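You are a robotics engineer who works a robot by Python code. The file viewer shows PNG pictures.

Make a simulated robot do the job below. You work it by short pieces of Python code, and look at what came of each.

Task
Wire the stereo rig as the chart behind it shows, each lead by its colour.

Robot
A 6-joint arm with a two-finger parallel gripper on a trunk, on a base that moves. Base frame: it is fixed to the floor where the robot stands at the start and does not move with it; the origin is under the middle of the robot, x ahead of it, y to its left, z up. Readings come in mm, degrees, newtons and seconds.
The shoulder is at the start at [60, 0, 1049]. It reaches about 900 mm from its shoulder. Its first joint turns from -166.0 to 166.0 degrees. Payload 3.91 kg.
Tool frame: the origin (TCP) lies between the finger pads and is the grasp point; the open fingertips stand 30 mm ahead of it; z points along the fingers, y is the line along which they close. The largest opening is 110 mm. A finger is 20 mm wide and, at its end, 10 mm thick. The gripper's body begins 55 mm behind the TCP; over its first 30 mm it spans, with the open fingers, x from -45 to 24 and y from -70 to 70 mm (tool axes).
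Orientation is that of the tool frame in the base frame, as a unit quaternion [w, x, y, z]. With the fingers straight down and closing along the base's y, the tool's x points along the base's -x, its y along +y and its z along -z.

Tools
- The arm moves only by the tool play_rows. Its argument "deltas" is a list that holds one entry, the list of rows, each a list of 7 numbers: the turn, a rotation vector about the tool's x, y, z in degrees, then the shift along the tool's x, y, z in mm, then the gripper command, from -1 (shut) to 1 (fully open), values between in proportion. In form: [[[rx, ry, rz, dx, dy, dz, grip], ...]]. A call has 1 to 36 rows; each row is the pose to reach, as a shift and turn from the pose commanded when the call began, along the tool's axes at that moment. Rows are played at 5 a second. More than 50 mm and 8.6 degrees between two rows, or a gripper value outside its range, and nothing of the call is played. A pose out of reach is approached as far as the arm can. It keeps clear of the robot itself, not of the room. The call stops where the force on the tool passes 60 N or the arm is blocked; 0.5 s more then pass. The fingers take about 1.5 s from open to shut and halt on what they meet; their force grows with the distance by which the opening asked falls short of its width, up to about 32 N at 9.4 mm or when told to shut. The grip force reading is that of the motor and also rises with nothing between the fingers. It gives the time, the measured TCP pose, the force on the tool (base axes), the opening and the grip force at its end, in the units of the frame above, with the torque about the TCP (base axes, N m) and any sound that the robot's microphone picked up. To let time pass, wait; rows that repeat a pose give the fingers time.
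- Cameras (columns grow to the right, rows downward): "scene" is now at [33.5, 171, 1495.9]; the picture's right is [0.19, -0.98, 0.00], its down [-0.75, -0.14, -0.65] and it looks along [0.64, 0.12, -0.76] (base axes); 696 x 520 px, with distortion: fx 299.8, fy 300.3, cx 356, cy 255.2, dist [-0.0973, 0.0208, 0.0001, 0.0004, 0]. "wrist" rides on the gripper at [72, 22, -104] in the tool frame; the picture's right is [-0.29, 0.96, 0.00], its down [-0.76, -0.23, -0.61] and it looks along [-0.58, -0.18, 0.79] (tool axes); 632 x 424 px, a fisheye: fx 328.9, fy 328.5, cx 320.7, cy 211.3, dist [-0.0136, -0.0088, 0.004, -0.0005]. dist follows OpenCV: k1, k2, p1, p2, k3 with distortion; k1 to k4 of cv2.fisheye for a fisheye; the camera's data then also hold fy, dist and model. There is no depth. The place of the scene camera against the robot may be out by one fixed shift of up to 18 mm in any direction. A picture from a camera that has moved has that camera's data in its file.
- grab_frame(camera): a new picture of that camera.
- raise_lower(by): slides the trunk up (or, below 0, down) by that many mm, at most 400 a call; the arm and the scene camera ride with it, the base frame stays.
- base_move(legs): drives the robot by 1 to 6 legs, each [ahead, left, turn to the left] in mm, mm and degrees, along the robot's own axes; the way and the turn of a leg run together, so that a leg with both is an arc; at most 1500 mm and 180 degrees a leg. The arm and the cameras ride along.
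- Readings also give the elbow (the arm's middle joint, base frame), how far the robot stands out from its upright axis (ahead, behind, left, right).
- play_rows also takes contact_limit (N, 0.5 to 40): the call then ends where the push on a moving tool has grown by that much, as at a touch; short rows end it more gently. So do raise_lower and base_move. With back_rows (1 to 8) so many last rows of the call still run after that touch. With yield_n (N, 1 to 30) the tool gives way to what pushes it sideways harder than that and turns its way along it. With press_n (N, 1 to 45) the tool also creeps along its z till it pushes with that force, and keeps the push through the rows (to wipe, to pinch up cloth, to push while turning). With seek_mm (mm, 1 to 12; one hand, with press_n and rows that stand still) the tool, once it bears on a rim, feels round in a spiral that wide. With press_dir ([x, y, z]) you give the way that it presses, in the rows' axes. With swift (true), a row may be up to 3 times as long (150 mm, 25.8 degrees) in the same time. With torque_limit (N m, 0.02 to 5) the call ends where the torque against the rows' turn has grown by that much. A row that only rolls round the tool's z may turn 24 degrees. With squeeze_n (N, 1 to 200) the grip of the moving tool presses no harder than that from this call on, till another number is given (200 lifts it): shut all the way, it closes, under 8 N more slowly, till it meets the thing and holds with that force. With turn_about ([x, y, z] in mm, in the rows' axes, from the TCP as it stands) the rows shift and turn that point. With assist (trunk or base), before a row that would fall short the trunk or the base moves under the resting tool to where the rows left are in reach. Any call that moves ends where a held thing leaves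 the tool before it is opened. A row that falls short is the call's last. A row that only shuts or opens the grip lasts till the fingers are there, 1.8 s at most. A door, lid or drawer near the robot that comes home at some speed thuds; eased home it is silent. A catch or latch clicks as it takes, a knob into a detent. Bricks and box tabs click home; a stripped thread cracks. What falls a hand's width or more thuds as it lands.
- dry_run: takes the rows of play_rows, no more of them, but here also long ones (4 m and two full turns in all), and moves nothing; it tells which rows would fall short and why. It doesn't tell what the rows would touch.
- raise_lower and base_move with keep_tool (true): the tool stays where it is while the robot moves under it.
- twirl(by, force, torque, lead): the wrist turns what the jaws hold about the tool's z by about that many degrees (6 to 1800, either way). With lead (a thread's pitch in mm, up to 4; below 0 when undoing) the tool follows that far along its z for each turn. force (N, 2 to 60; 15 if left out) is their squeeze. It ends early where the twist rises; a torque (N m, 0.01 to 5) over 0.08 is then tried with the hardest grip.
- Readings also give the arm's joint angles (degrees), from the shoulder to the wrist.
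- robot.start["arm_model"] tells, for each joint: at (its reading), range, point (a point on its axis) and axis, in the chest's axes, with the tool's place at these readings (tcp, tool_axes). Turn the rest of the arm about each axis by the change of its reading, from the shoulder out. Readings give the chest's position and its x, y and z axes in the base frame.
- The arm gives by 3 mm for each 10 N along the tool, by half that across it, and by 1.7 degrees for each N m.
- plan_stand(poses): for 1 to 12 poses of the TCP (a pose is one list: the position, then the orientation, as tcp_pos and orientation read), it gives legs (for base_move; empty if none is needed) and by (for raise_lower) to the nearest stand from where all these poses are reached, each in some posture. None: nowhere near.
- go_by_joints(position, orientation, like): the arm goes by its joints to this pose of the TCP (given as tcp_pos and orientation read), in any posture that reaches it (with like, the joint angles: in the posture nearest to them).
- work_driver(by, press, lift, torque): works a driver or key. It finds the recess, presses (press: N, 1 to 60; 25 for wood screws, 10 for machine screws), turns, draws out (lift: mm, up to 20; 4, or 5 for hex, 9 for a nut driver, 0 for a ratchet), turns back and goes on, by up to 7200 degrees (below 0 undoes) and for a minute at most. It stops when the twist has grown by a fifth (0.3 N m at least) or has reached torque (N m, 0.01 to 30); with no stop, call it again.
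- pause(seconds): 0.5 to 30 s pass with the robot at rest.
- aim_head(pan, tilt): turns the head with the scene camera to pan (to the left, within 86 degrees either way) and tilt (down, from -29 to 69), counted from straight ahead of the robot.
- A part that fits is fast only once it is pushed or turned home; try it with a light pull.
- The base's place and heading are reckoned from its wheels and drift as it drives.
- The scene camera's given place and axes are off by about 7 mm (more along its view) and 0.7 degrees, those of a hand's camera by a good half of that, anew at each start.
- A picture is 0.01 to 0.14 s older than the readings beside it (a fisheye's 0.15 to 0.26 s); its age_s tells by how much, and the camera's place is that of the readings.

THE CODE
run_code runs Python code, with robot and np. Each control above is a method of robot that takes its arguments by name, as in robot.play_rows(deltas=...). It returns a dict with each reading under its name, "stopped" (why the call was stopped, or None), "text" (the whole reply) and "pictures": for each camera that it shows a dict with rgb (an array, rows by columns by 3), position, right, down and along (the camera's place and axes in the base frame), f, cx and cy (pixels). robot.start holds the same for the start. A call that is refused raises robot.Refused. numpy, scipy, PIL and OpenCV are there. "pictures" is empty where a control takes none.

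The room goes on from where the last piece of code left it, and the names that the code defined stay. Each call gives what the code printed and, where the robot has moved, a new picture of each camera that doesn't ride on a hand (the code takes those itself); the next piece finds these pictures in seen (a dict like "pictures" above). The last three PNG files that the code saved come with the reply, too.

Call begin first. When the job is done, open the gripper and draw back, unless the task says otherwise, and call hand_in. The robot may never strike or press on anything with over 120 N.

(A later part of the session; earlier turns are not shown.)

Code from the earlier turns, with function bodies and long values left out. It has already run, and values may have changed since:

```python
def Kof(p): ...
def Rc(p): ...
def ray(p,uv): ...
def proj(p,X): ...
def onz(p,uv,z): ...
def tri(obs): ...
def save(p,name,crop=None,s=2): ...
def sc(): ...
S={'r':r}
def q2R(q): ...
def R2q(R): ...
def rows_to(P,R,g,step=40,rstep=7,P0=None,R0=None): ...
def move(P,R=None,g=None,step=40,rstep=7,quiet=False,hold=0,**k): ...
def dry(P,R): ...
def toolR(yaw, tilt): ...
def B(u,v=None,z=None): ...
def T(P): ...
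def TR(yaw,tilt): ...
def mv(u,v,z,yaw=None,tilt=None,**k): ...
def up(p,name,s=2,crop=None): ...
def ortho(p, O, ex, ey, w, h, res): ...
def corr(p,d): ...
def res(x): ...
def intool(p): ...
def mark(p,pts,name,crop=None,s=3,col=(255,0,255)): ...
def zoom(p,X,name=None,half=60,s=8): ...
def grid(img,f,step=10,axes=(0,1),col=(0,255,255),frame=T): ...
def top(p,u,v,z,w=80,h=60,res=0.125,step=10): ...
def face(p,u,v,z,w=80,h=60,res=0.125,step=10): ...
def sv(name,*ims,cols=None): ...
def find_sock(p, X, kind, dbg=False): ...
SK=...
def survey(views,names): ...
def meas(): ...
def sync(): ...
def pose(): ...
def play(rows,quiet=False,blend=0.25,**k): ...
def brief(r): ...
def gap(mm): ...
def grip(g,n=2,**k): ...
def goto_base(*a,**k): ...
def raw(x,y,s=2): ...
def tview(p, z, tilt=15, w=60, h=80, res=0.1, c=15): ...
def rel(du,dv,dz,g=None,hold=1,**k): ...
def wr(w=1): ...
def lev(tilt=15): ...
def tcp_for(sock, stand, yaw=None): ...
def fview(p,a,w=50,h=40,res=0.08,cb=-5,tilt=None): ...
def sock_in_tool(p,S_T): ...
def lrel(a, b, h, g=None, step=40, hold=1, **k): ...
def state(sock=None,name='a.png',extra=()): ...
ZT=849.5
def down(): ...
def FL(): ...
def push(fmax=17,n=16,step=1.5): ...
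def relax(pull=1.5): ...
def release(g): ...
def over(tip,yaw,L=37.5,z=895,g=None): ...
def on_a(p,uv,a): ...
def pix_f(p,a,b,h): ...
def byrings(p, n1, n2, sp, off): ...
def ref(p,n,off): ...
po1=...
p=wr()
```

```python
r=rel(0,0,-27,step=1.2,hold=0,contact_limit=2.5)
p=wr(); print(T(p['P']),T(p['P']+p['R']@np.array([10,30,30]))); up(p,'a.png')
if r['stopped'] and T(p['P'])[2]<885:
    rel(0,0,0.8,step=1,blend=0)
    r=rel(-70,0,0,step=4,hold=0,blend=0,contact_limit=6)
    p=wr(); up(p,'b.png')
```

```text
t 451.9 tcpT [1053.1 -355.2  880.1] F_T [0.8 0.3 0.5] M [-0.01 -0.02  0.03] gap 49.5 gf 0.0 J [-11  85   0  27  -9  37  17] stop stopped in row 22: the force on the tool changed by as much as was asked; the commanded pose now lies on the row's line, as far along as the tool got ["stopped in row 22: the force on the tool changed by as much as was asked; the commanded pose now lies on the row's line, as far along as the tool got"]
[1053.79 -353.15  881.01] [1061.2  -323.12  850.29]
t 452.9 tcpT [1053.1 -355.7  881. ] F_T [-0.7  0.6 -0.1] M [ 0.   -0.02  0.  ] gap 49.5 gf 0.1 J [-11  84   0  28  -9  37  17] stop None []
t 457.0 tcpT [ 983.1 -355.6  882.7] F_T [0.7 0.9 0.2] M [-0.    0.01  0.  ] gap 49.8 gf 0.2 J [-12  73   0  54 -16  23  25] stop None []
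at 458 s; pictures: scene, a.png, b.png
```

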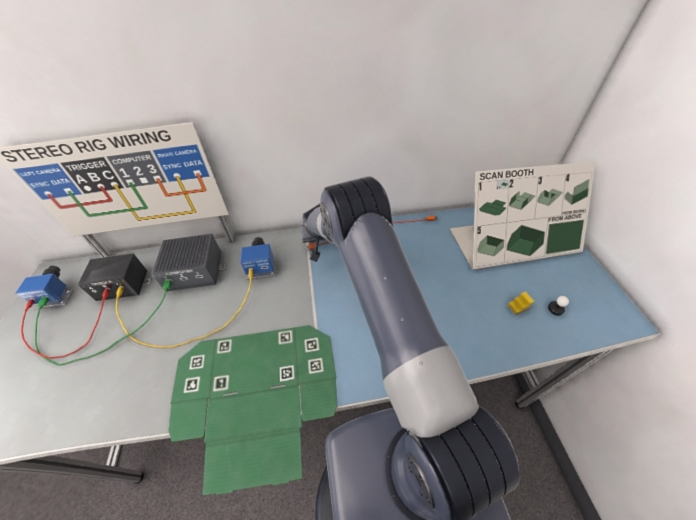

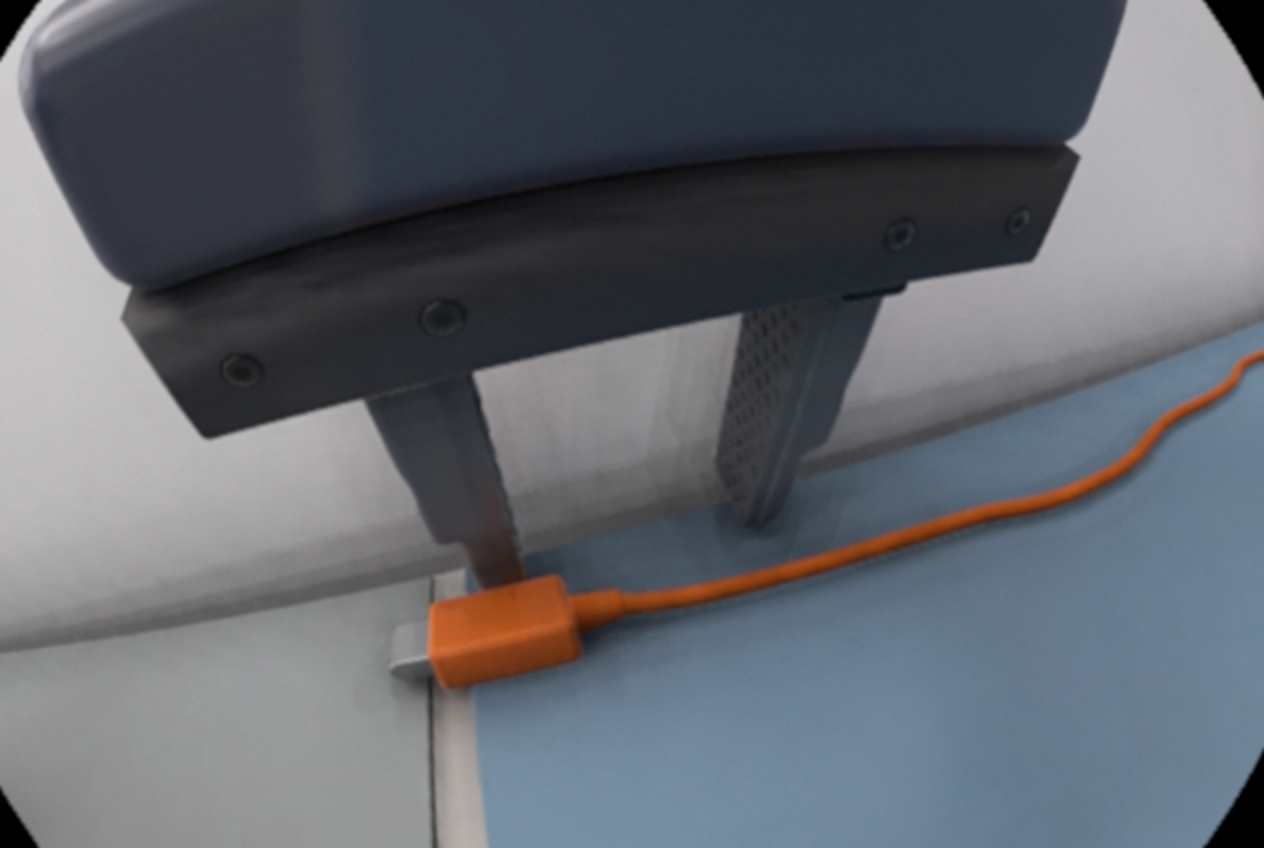

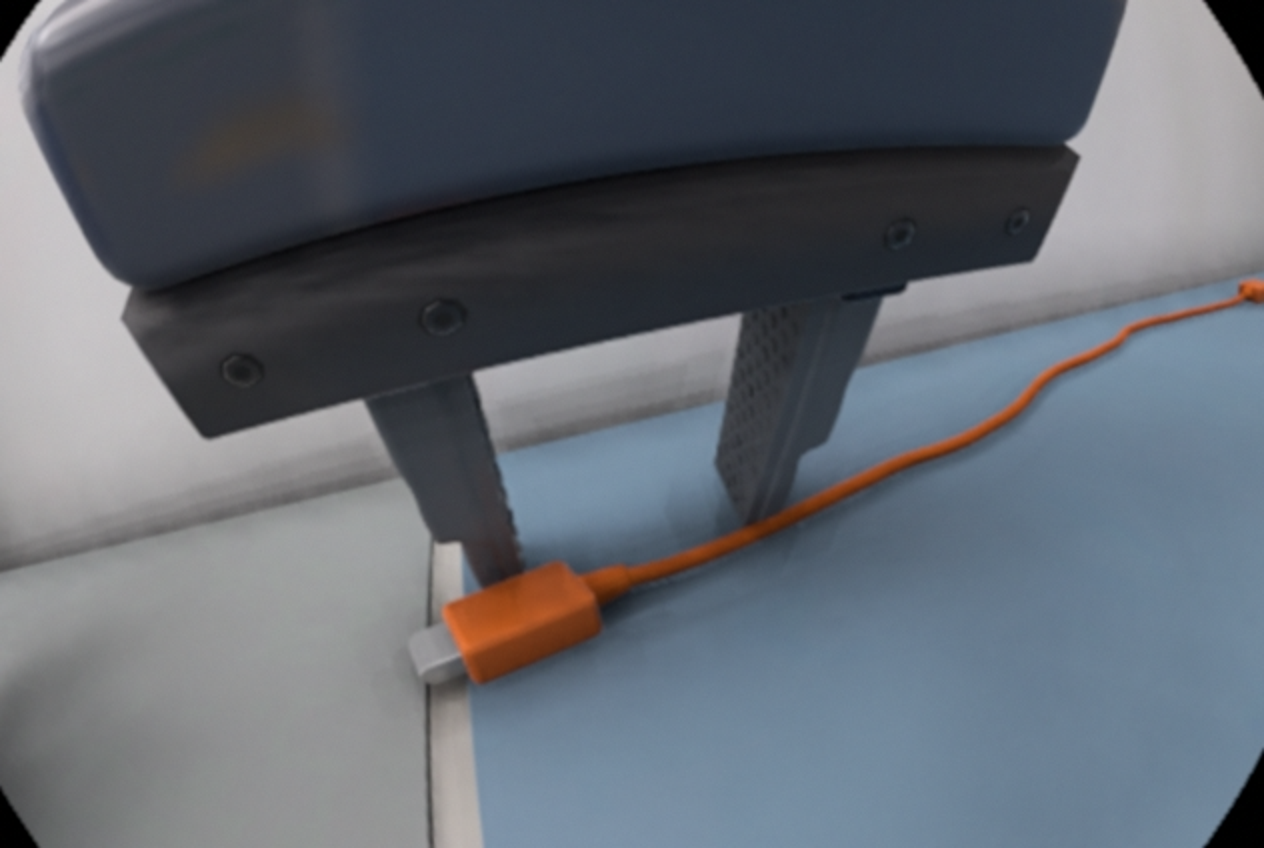

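```python
r=rel(-80,-25,-0.6,step=4,hold=0,blend=0,contact_limit=6)
p=wr(); up(p,'a.png')
rel(12,0,3,step=4,quiet=True)
rel(0,0,50,step=12,quiet=True)
mv(895,-365,925,90,15,g=gap(32),hold=1)
p=wr(); up(p,'b.png'); sv('c.png',top(p,895,-345,ZT+9,120,90,0.15))
```

```text
t 462.2 tcpT [ 902.2 -380.6  881.4] F_T [1.  0.8 1.8] M [-0.08 -0.05  0.01] gap 50.0 gf 0.0 J [-12  64   0  76 -35  10  44] stop None []
t 468.3 tcpT [ 895.  -366.   927.9] F_T [ 0.1 -0.  -0.7] M [ 0.    0.01 -0.03] gap 31.7 gf 0.1 J [ -6  67   0  52  17  61 -92] stop None []
at 469 s; pictures: scene, a.png, b.png, c.png
```

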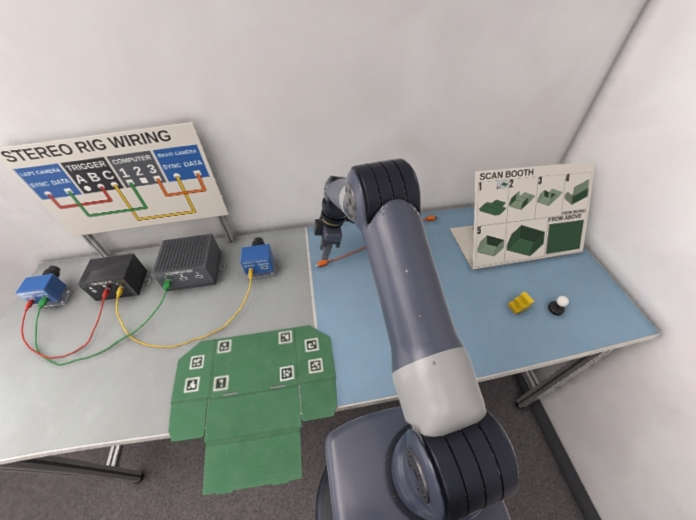

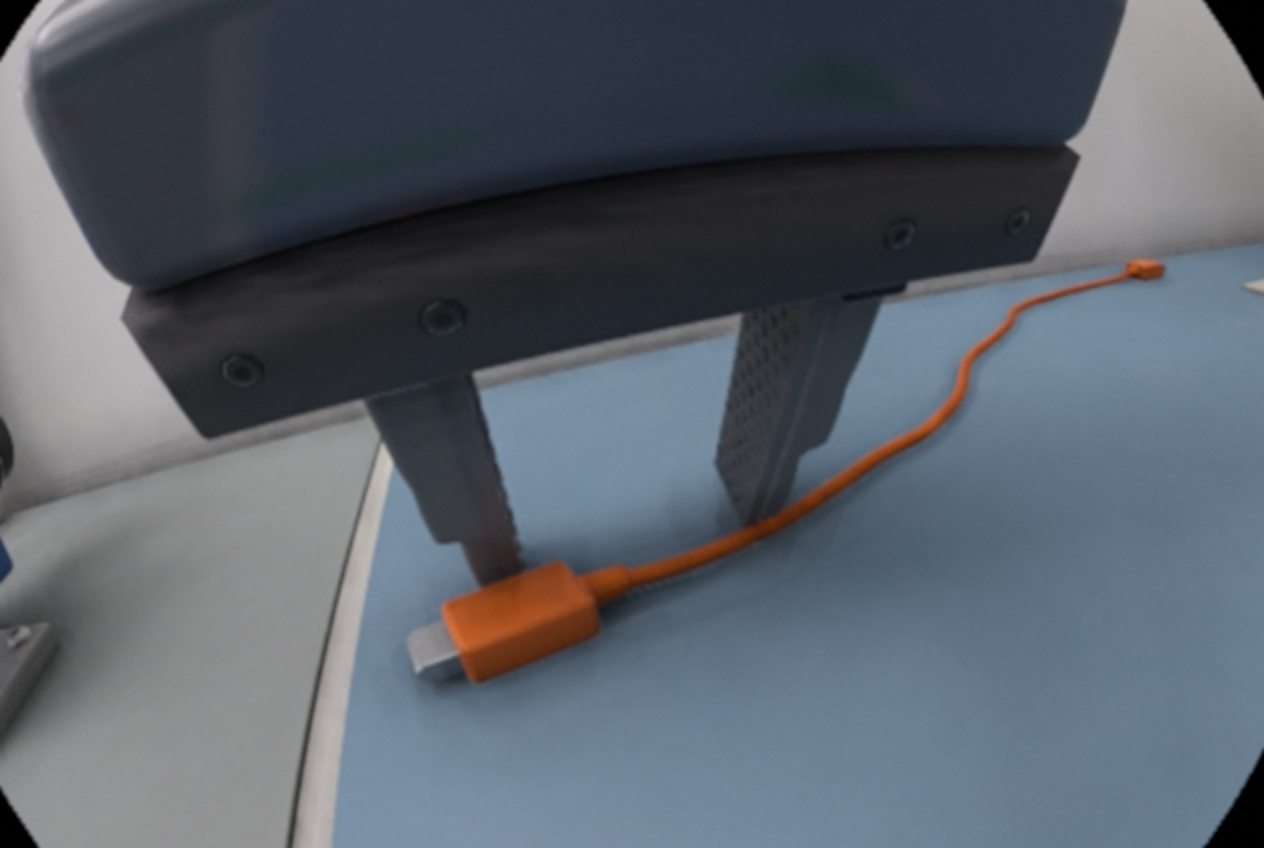

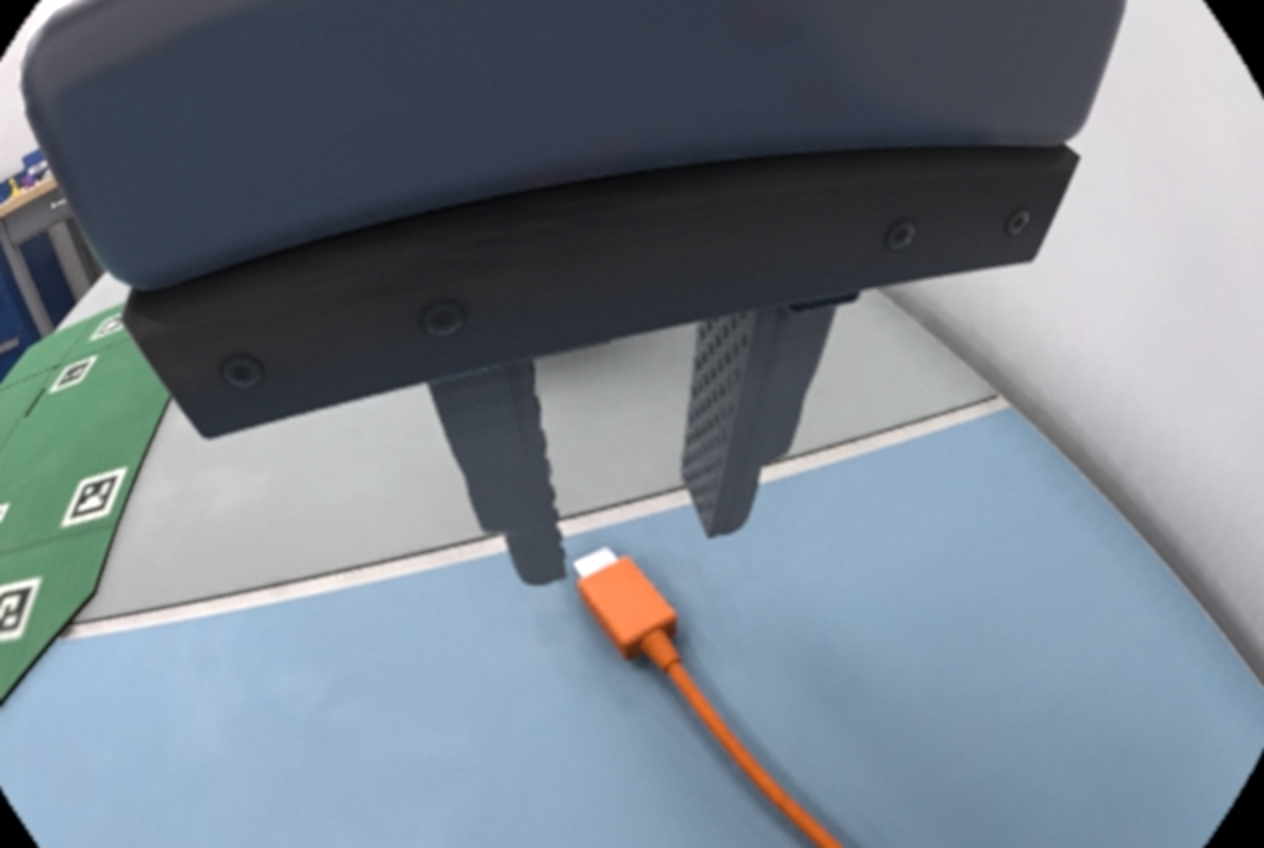

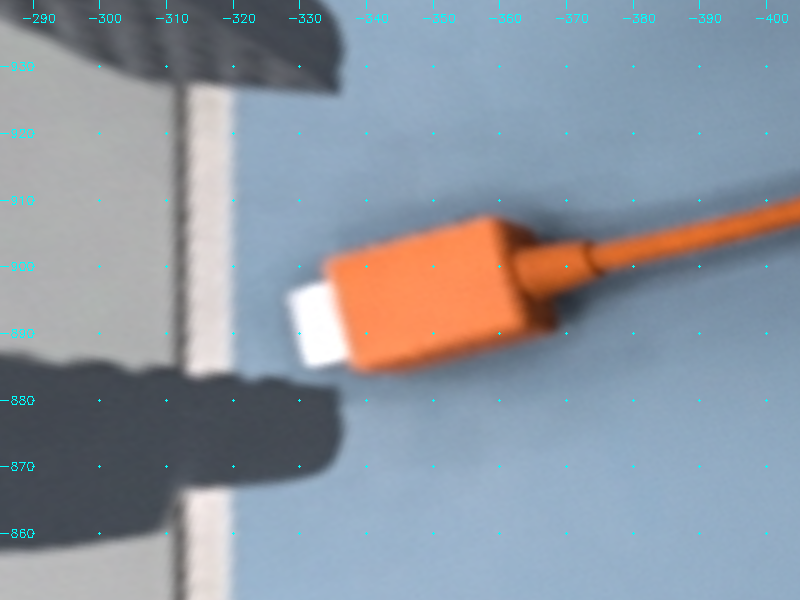

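```python
over((892.8,-335.8),105,L=22.5,g=gap(32),z=897)
p=down(); sv('a.png',tview(p,-27),tview(p,-22.5))
```

```text
t 473.0 tcpT [ 899.  -358.8  880.8] F_T [-0.1  0.3  0.1] M [ 0.01 -0.02  0.04] gap 31.7 gf 0.1 J [  -7   74    0   45   16   64 -106] stop stopped in row 9: the force on the tool changed by as much as was asked; the commanded pose now lies on the row's line, as far along as the tool got ["stopped in row 9: the force on the tool changed by as much as was asked; the commanded pose now lies on the row's line, as far along as the tool got"]
touch [ 900.78 -356.17  881.67] [ 899.3 -357.3  881.1] [-0.3  -0.2   0.62]
at 473 s; pictures: scene, a.png
```

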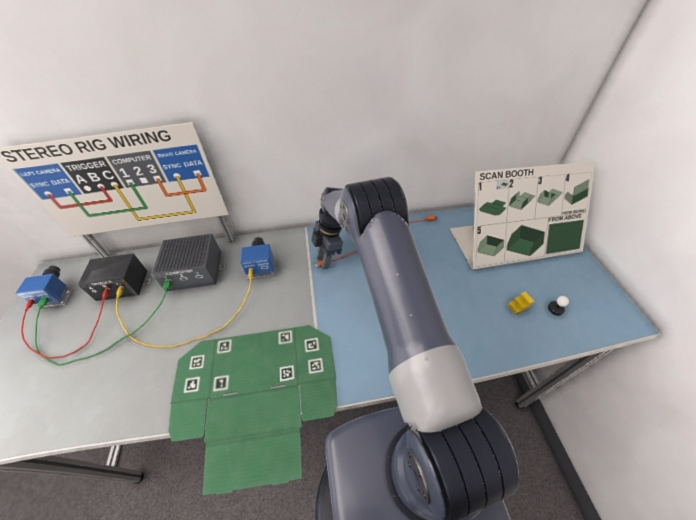

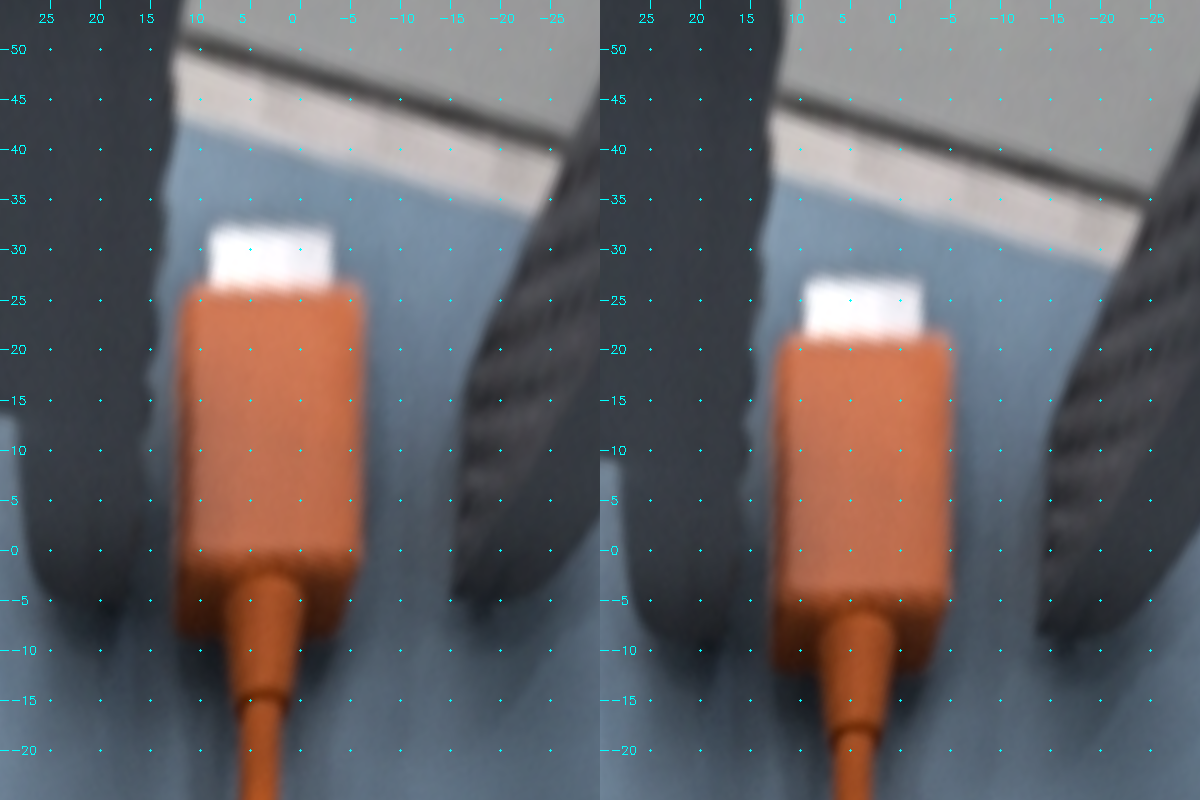

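```python
lrel(-1,3.0,0.4,step=0.7,quiet=True)
a=tview(wr(),-27.3)
grip(-1,3)
b=tview(wr(),-27.3)
lrel(0,0,30,step=10)
c=tview(wr(),-27.3)
sv('a.png',a,b,c)
mv(845,-345,945,115,15,step=12,quiet=True)
goto_base(115,-480)
p=wr(); up(p,'b.png')
```

```text
t 476.4 tcpT [ 896.  -360.2  882.3] F_T [-0.1 -0.   0. ] M [-0.01  0.02 -0.02] gap 16.5 gf 31.2 J [  -7   74    0   46   16   64 -106] stop None []
t 477.9 tcpT [ 895.  -359.5  912.7] F_T [-0.2  0.6  1. ] M [0.02 0.01 0.01] gap 16.5 gf 32.3 J [  -7   70    0   47   16   66 -106] stop None []
t 481.4 tcpT [ 719.9 -343.9  944.9] F_T [ 1.   0.3 -0.1] M [-0.   -0.01 -0.01] gap 16.5 gf 32.2 J [  -9   62    0   59   16   64 -114] stop None []
[296.9, -390.3, 24.1] [ 108.31 -478.28    0.  ] [298.4, -389.8, 1144.3]
at 482 s; pictures: scene, a.png, b.png
```

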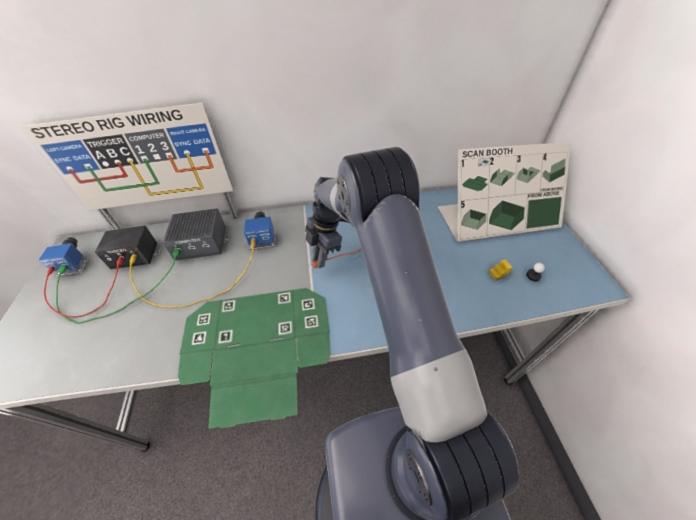

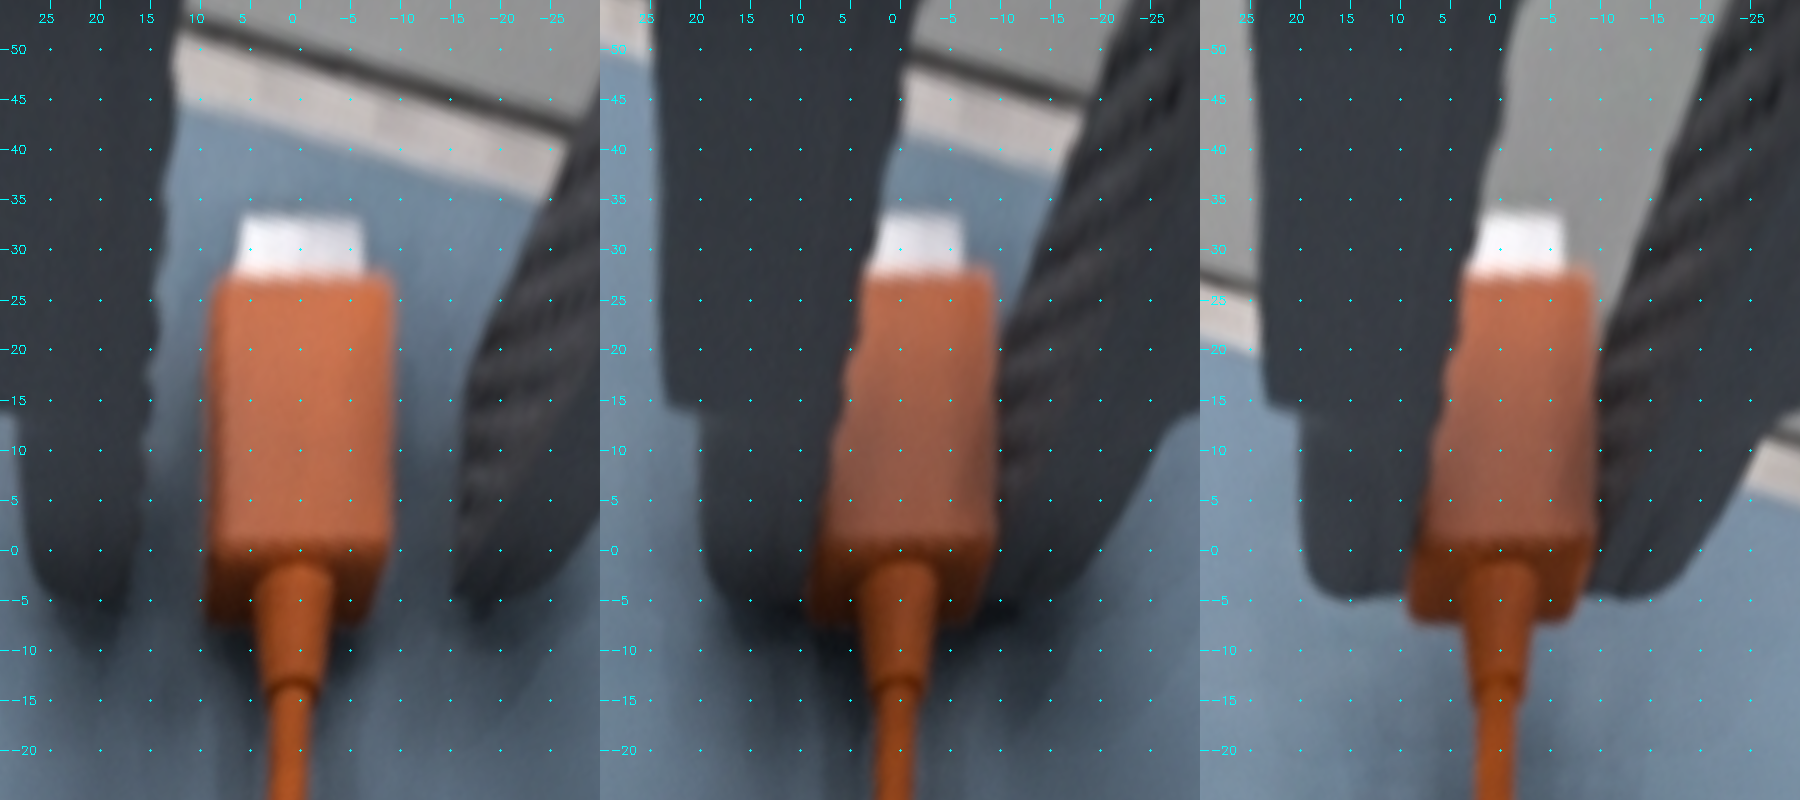

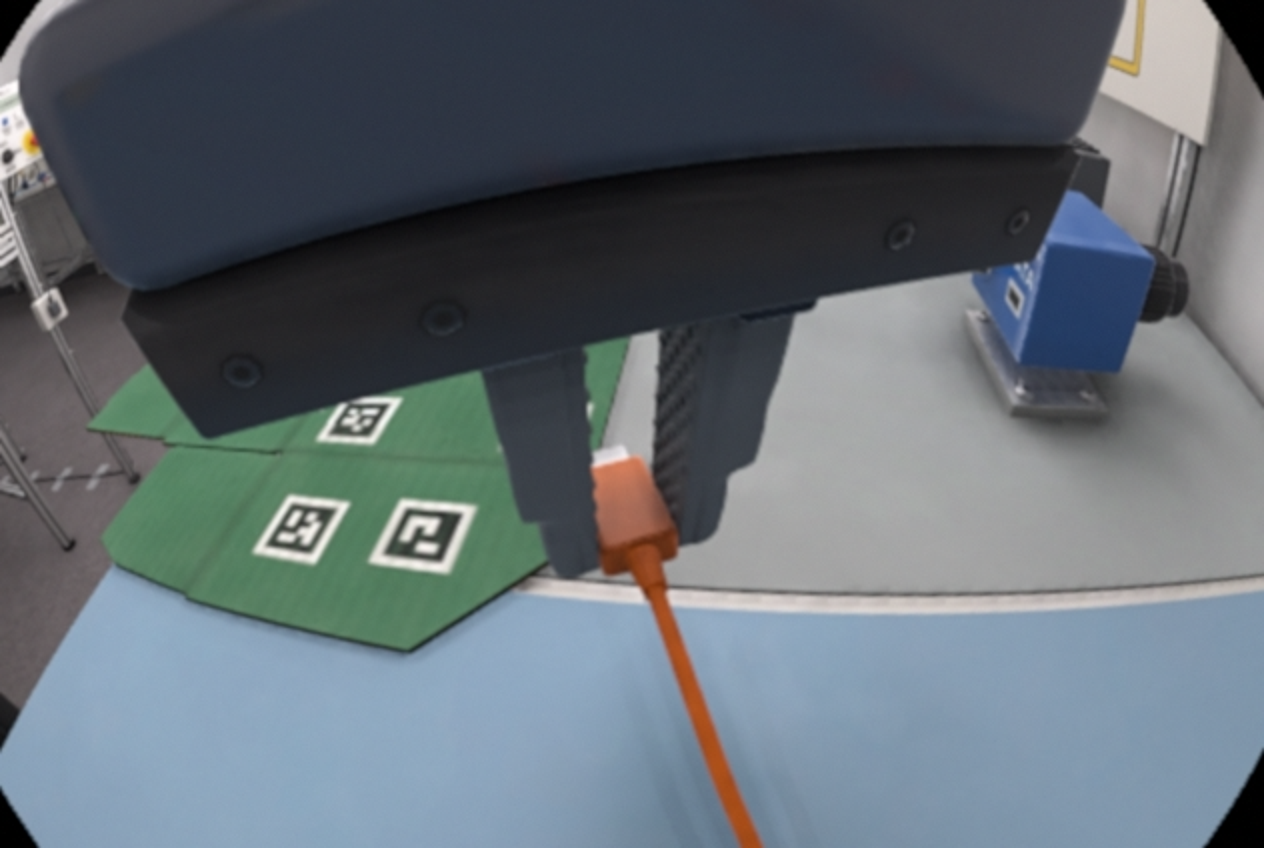

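```python
goto_base(115,-300)
goto_base(115,-125)
mv(722,40,945,95,15,step=12,quiet=True)
p=wr(); up(p,'b.png')
S['r']=robot.aim_head(pan=-15,tilt=50); p=sc(); save(p,'a.png')
```

```text
t 483.4 tcpT [ 725.9 -171.5  946. ] F_T [-0.2 -0.9  0. ] M [0.02 0.01 0.03] gap 16.5 gf 32.3 J [  -9   62    0   59   16   64 -114] stop None []
[229.4, -228.2, 24.4] [ 114.11 -302.78    0.  ] [231.1, -227.2, 1144.3]
t 485.2 tcpT [728.4   3.8 946.3] F_T [ 0.5 -0.1  0.9] M [ 0.05 -0.01 -0.01] gap 16.5 gf 32.9 J [  -9   62    0   59   16   64 -114] stop None []
[155.6, -66.1, 23.8] [ 114.18 -124.67    0.  ] [158.6, -62.3, 1143.3]
at 488 s; pictures: scene, b.png, a.png
```

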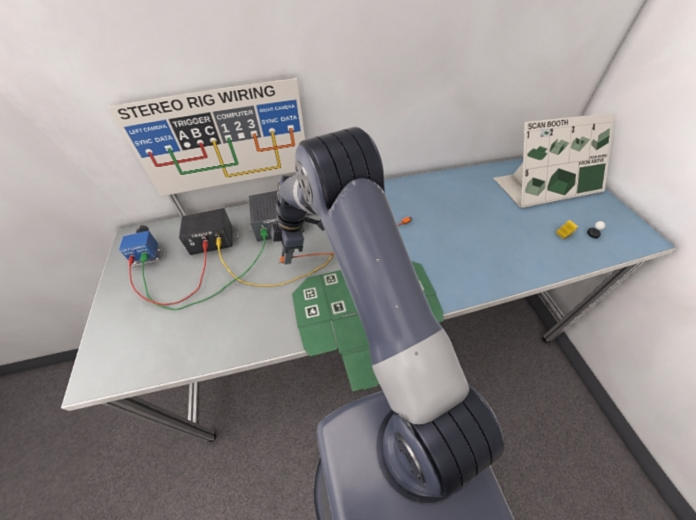

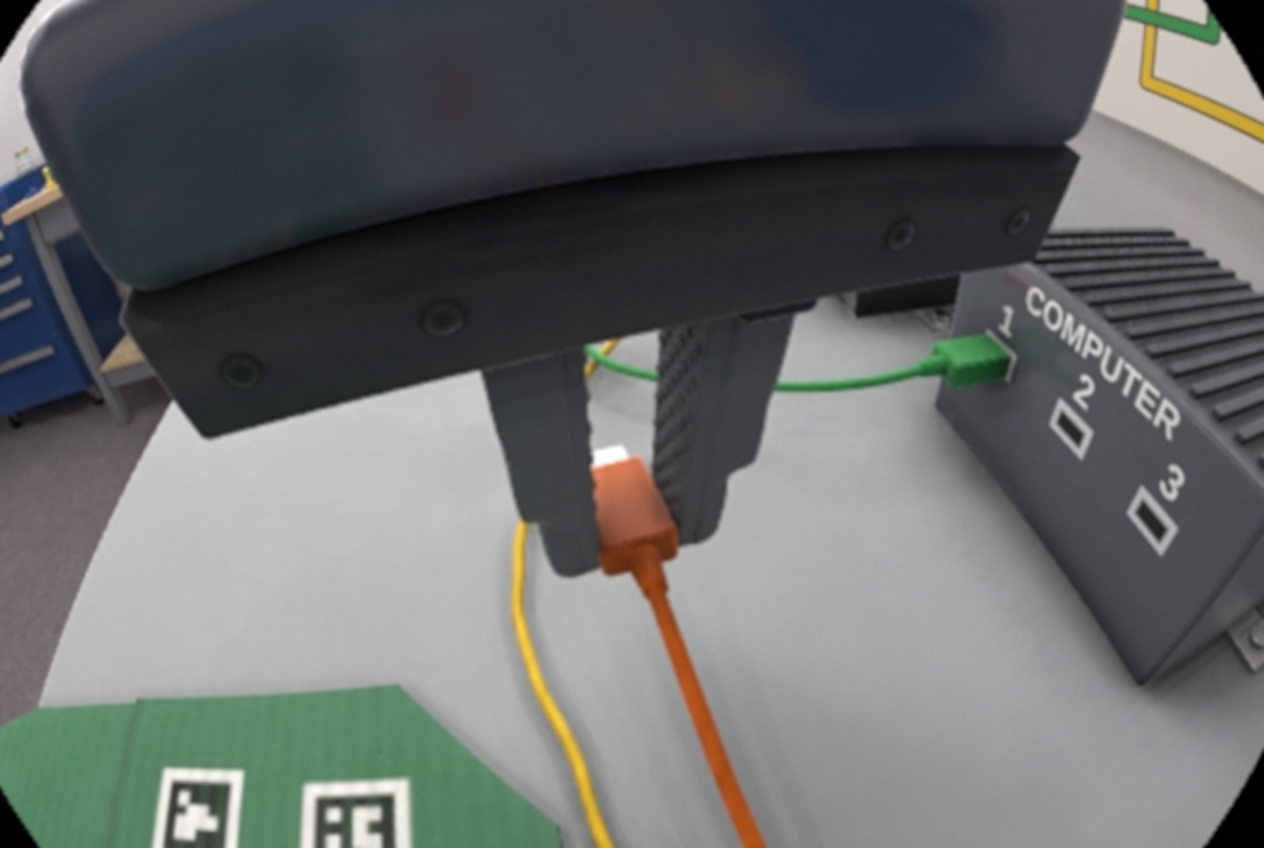

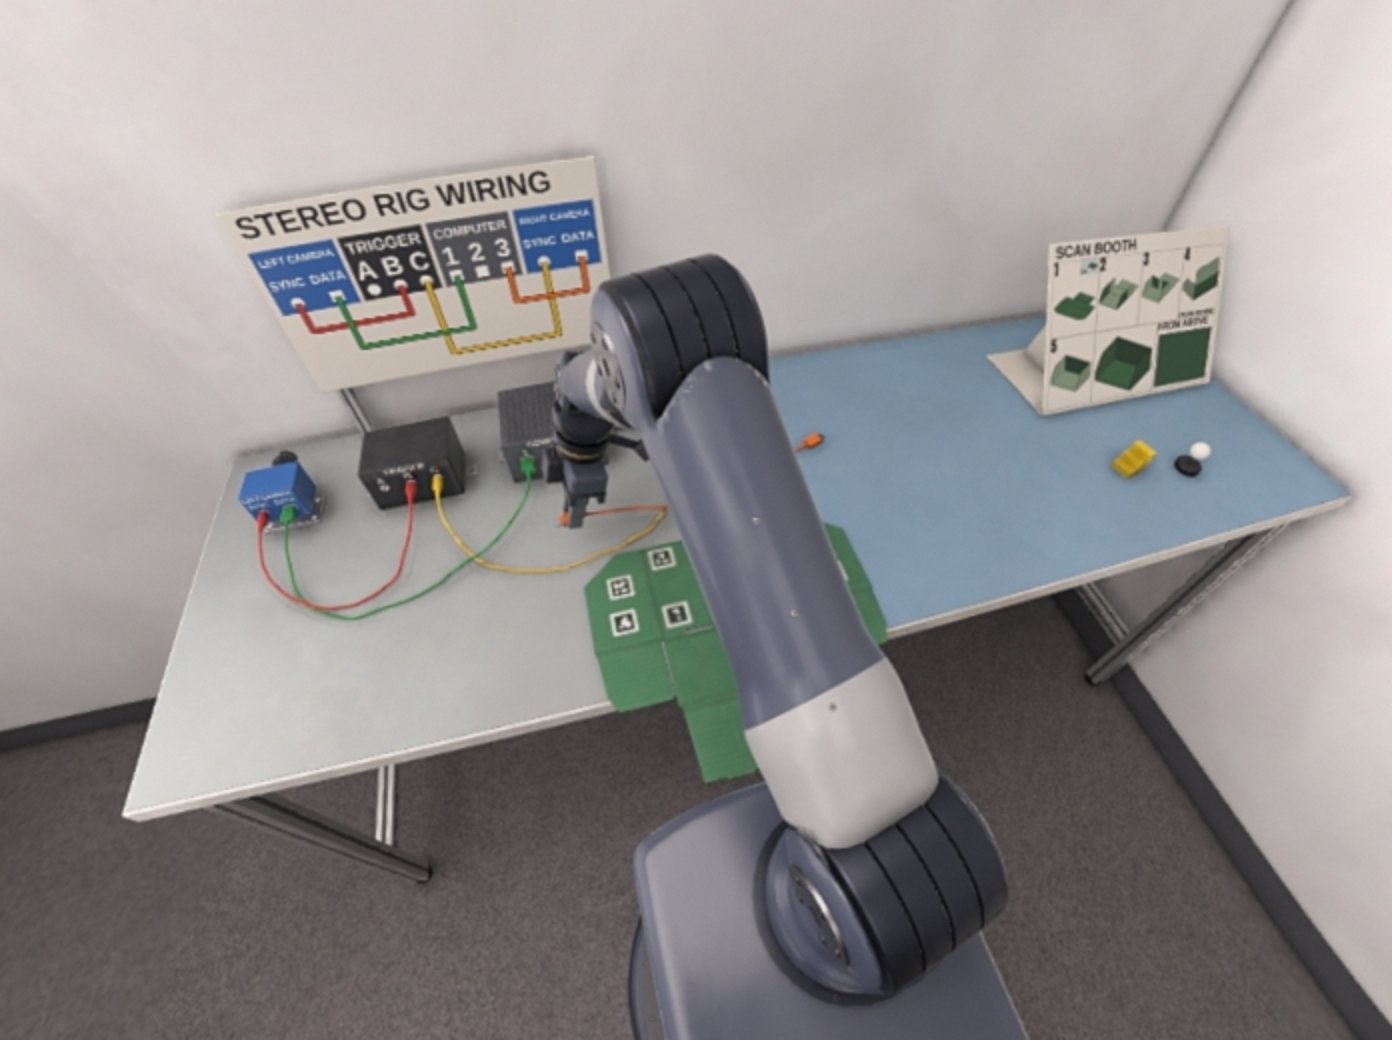

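```python
views=[wr()]
mv(745,35,950,45,15,step=12,rstep=5,quiet=True); views.append(wr())
mv(785,-5,945,0,15,step=12,rstep=5,quiet=True); views.append(wr())
mv(800,65,945,0,15,step=12,rstep=5,quiet=True); views.append(wr())
survey(views,['c2','c3']); survey(views,['c2','c3','RD'])
sv('a.png',*[p['rgb'][::-1,::-1] for p in views],cols=2)
```

```text
c2 few []
c3 few []
c2 few []
c3 few []
RD few []
at 497 s; pictures: scene, a.png
```

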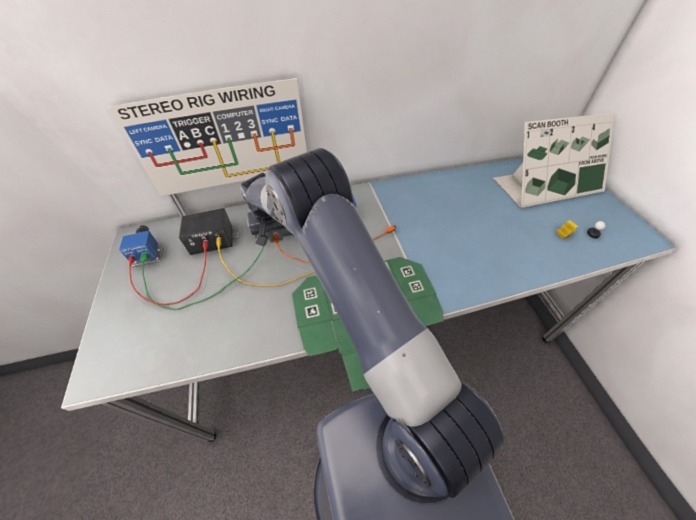

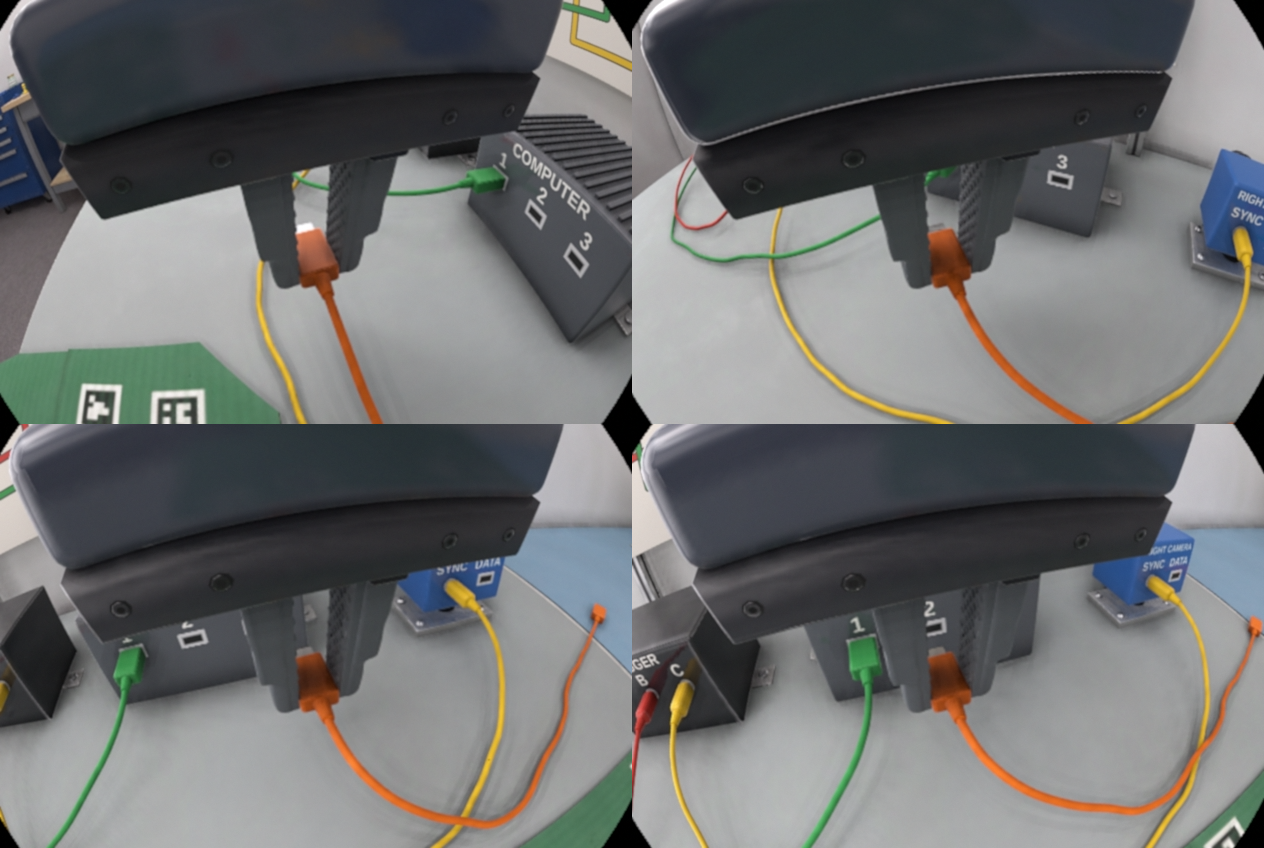

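```python
def rw(x,y): return (631-(x%632),423-(y%424))
X3,e=tri([(views[0],rw(577,261)),(views[1],rw(1060,180))]); print(T(X3),e)
X2,e=tri([(views[0],rw(536,214)),(views[2],rw(192,638))]); print(T(X2),e)
XD,e=tri([(views[2],rw(486,578)),(views[3],rw(1175,576))]); print(T(XD),e, T(onz(views[2],rw(486,578),899.5)))
SK['c3']=T(X3);SK['c2']=T(X2);SK['RD']=T(X3)+[0.7,-193.4,-0.3]
mv(790,-25,950,0,20,step=15,quiet=True); views.append(wr())
mv(795,-100,955,0,20,step=15,quiet=True); views.append(wr())
survey(views,['c2','c3','RD']); survey(views,['c2','c3','RD'])
sv('a.png',*[p['rgb'][::-1,::-1] for p in views[-2:]],cols=2)
```

```text
[874.95  12.98 899.54] [array([ 0.1, -0.2]), array([0. , 0.2])]
[872.45  56.99 902.72] [array([-0.2,  0.3]), array([-0.1, -0.4])]
[ 874.71 -185.84  896.91] [array([-0. , -0.7]), array([0. , 0.6])] [ 872.14 -182.77  899.5 ]
c2 [872.23  57.05 902.31] [0, 2, 4, 5] [(-0.8, -0.4), (0.1, -0.5), (-0.0, 0.2), (0.7, -0.2)]
c3 [872.49  12.65 901.46] [0, 1, 4, 5] [(-0.9, -0.6), (-0.3, -0.1), (0.5, -0.2), (0.7, -0.4)]
RD [ 869.87 -178.48  901.3 ] [2, 3, 4, 5] [(0.6, -0.1), (-0.4, 0.1), (0.2, -0.0), (-0.5, -0.0)]
c2 [872.23  57.05 902.31] [0, 2, 4, 5] [(-0.8, -0.4), (0.1, -0.5), (-0.0, 0.2), (0.7, -0.2)]
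c3 [872.47  12.64 901.47] [0, 1, 4, 5] [(-0.9, -0.6), (-0.3, -0.1), (0.5, -0.2), (0.7, -0.4)]
RD [ 869.83 -178.44  901.33] [2, 3, 4, 5] [(0.6, -0.1), (-0.4, 0.1), (0.2, -0.0), (-0.4, -0.0)]
at 501 s; pictures: scene, a.png
```

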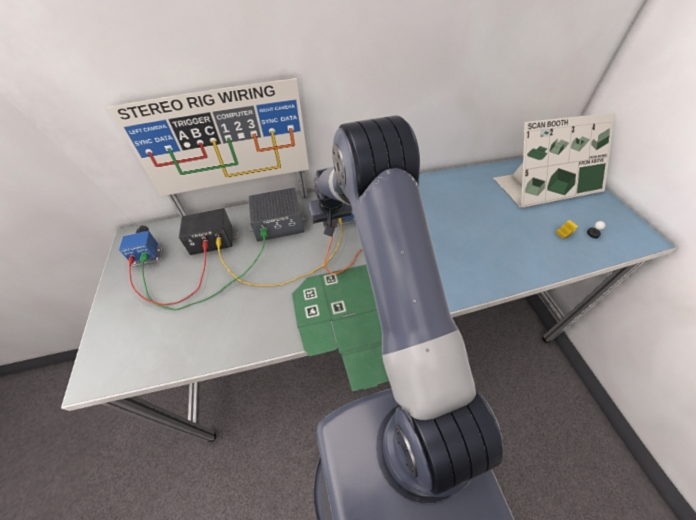

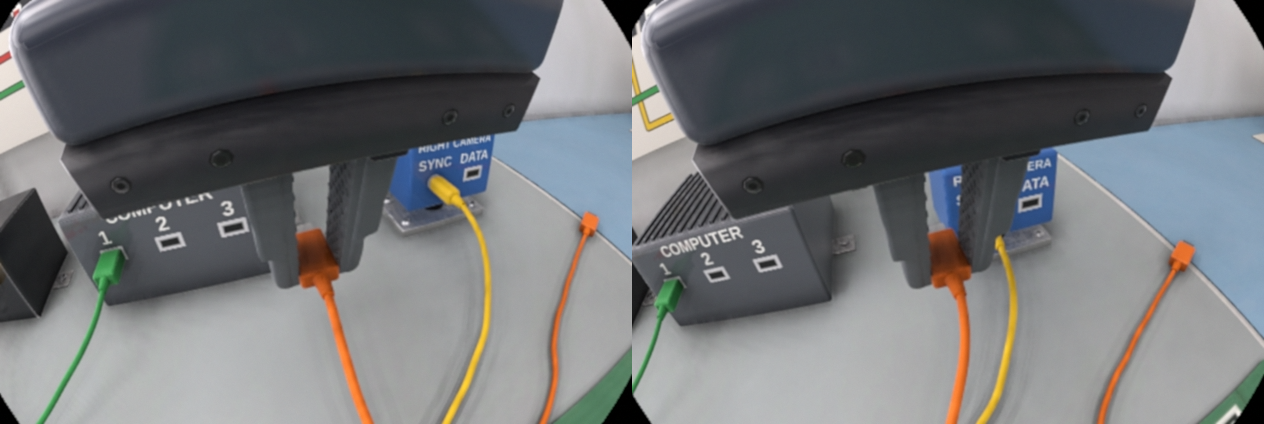

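```python
est={}
for n in ['c2','c3','RD']:
    X=[T(onz(p,uv,900)) for p in views for uv in [find_sock(p,SK[n],'u')] if uv is not None]
    print(n,np.round(X,1).tolist()); est[n]=np.mean(X,0)
print(est)
SK.update(est); SK['c3'][0]=874;SK['c2'][0]=874.2
YAW=-0.3; TIP=np.array([32.2,0,-27.3])
mv(795,20,940,YAW,15,step=12,rstep=5,quiet=True)
mv(*tcp_for(SK['c3'],7)+[0,8,0],YAW,15,step=4,hold=1)
p=state('c3'); up(p,'c.png')
```

```text
c2 [[874.9, 59.7, 900.0], [876.1, 57.8, 900.0], [875.5, 58.2, 900.0], [875.6, 58.9, 900.0]]
c3 [[874.1, 14.1, 900.0], [874.8, 13.2, 900.0], [874.8, 12.5, 900.0], [874.8, 13.1, 900.0]]
RD [[871.7, -181.2, 900.0], [871.5, -180.4, 900.0], [871.8, -180.6, 900.0], [871.8, -179.2, 900.0]]
{'c2': array([875.5 ,  58.64, 900.  ]), 'c3': array([874.6 ,  13.23, 900.  ]), 'RD': array([ 871.68, -180.35,  900.  ])}
t 506.5 tcpT [833.7  20.  925.4] F_T [-0.5 -0.6 -1.3] M [-0.07  0.01 -0.01] gap 16.5 gf 32.5 J [-14  69   0  47  -5  50  16] stop None []
F [-0.2  -0.1  -0.57] M [-0.01  0.04  0.01] P [833.52  21.73 926.64] [833.6   20.12 925.5 ] gap 16.5
socket - tip [ 8.32 -8.29  0.67]
at 507 s; pictures: scene, a.png, c.png
```

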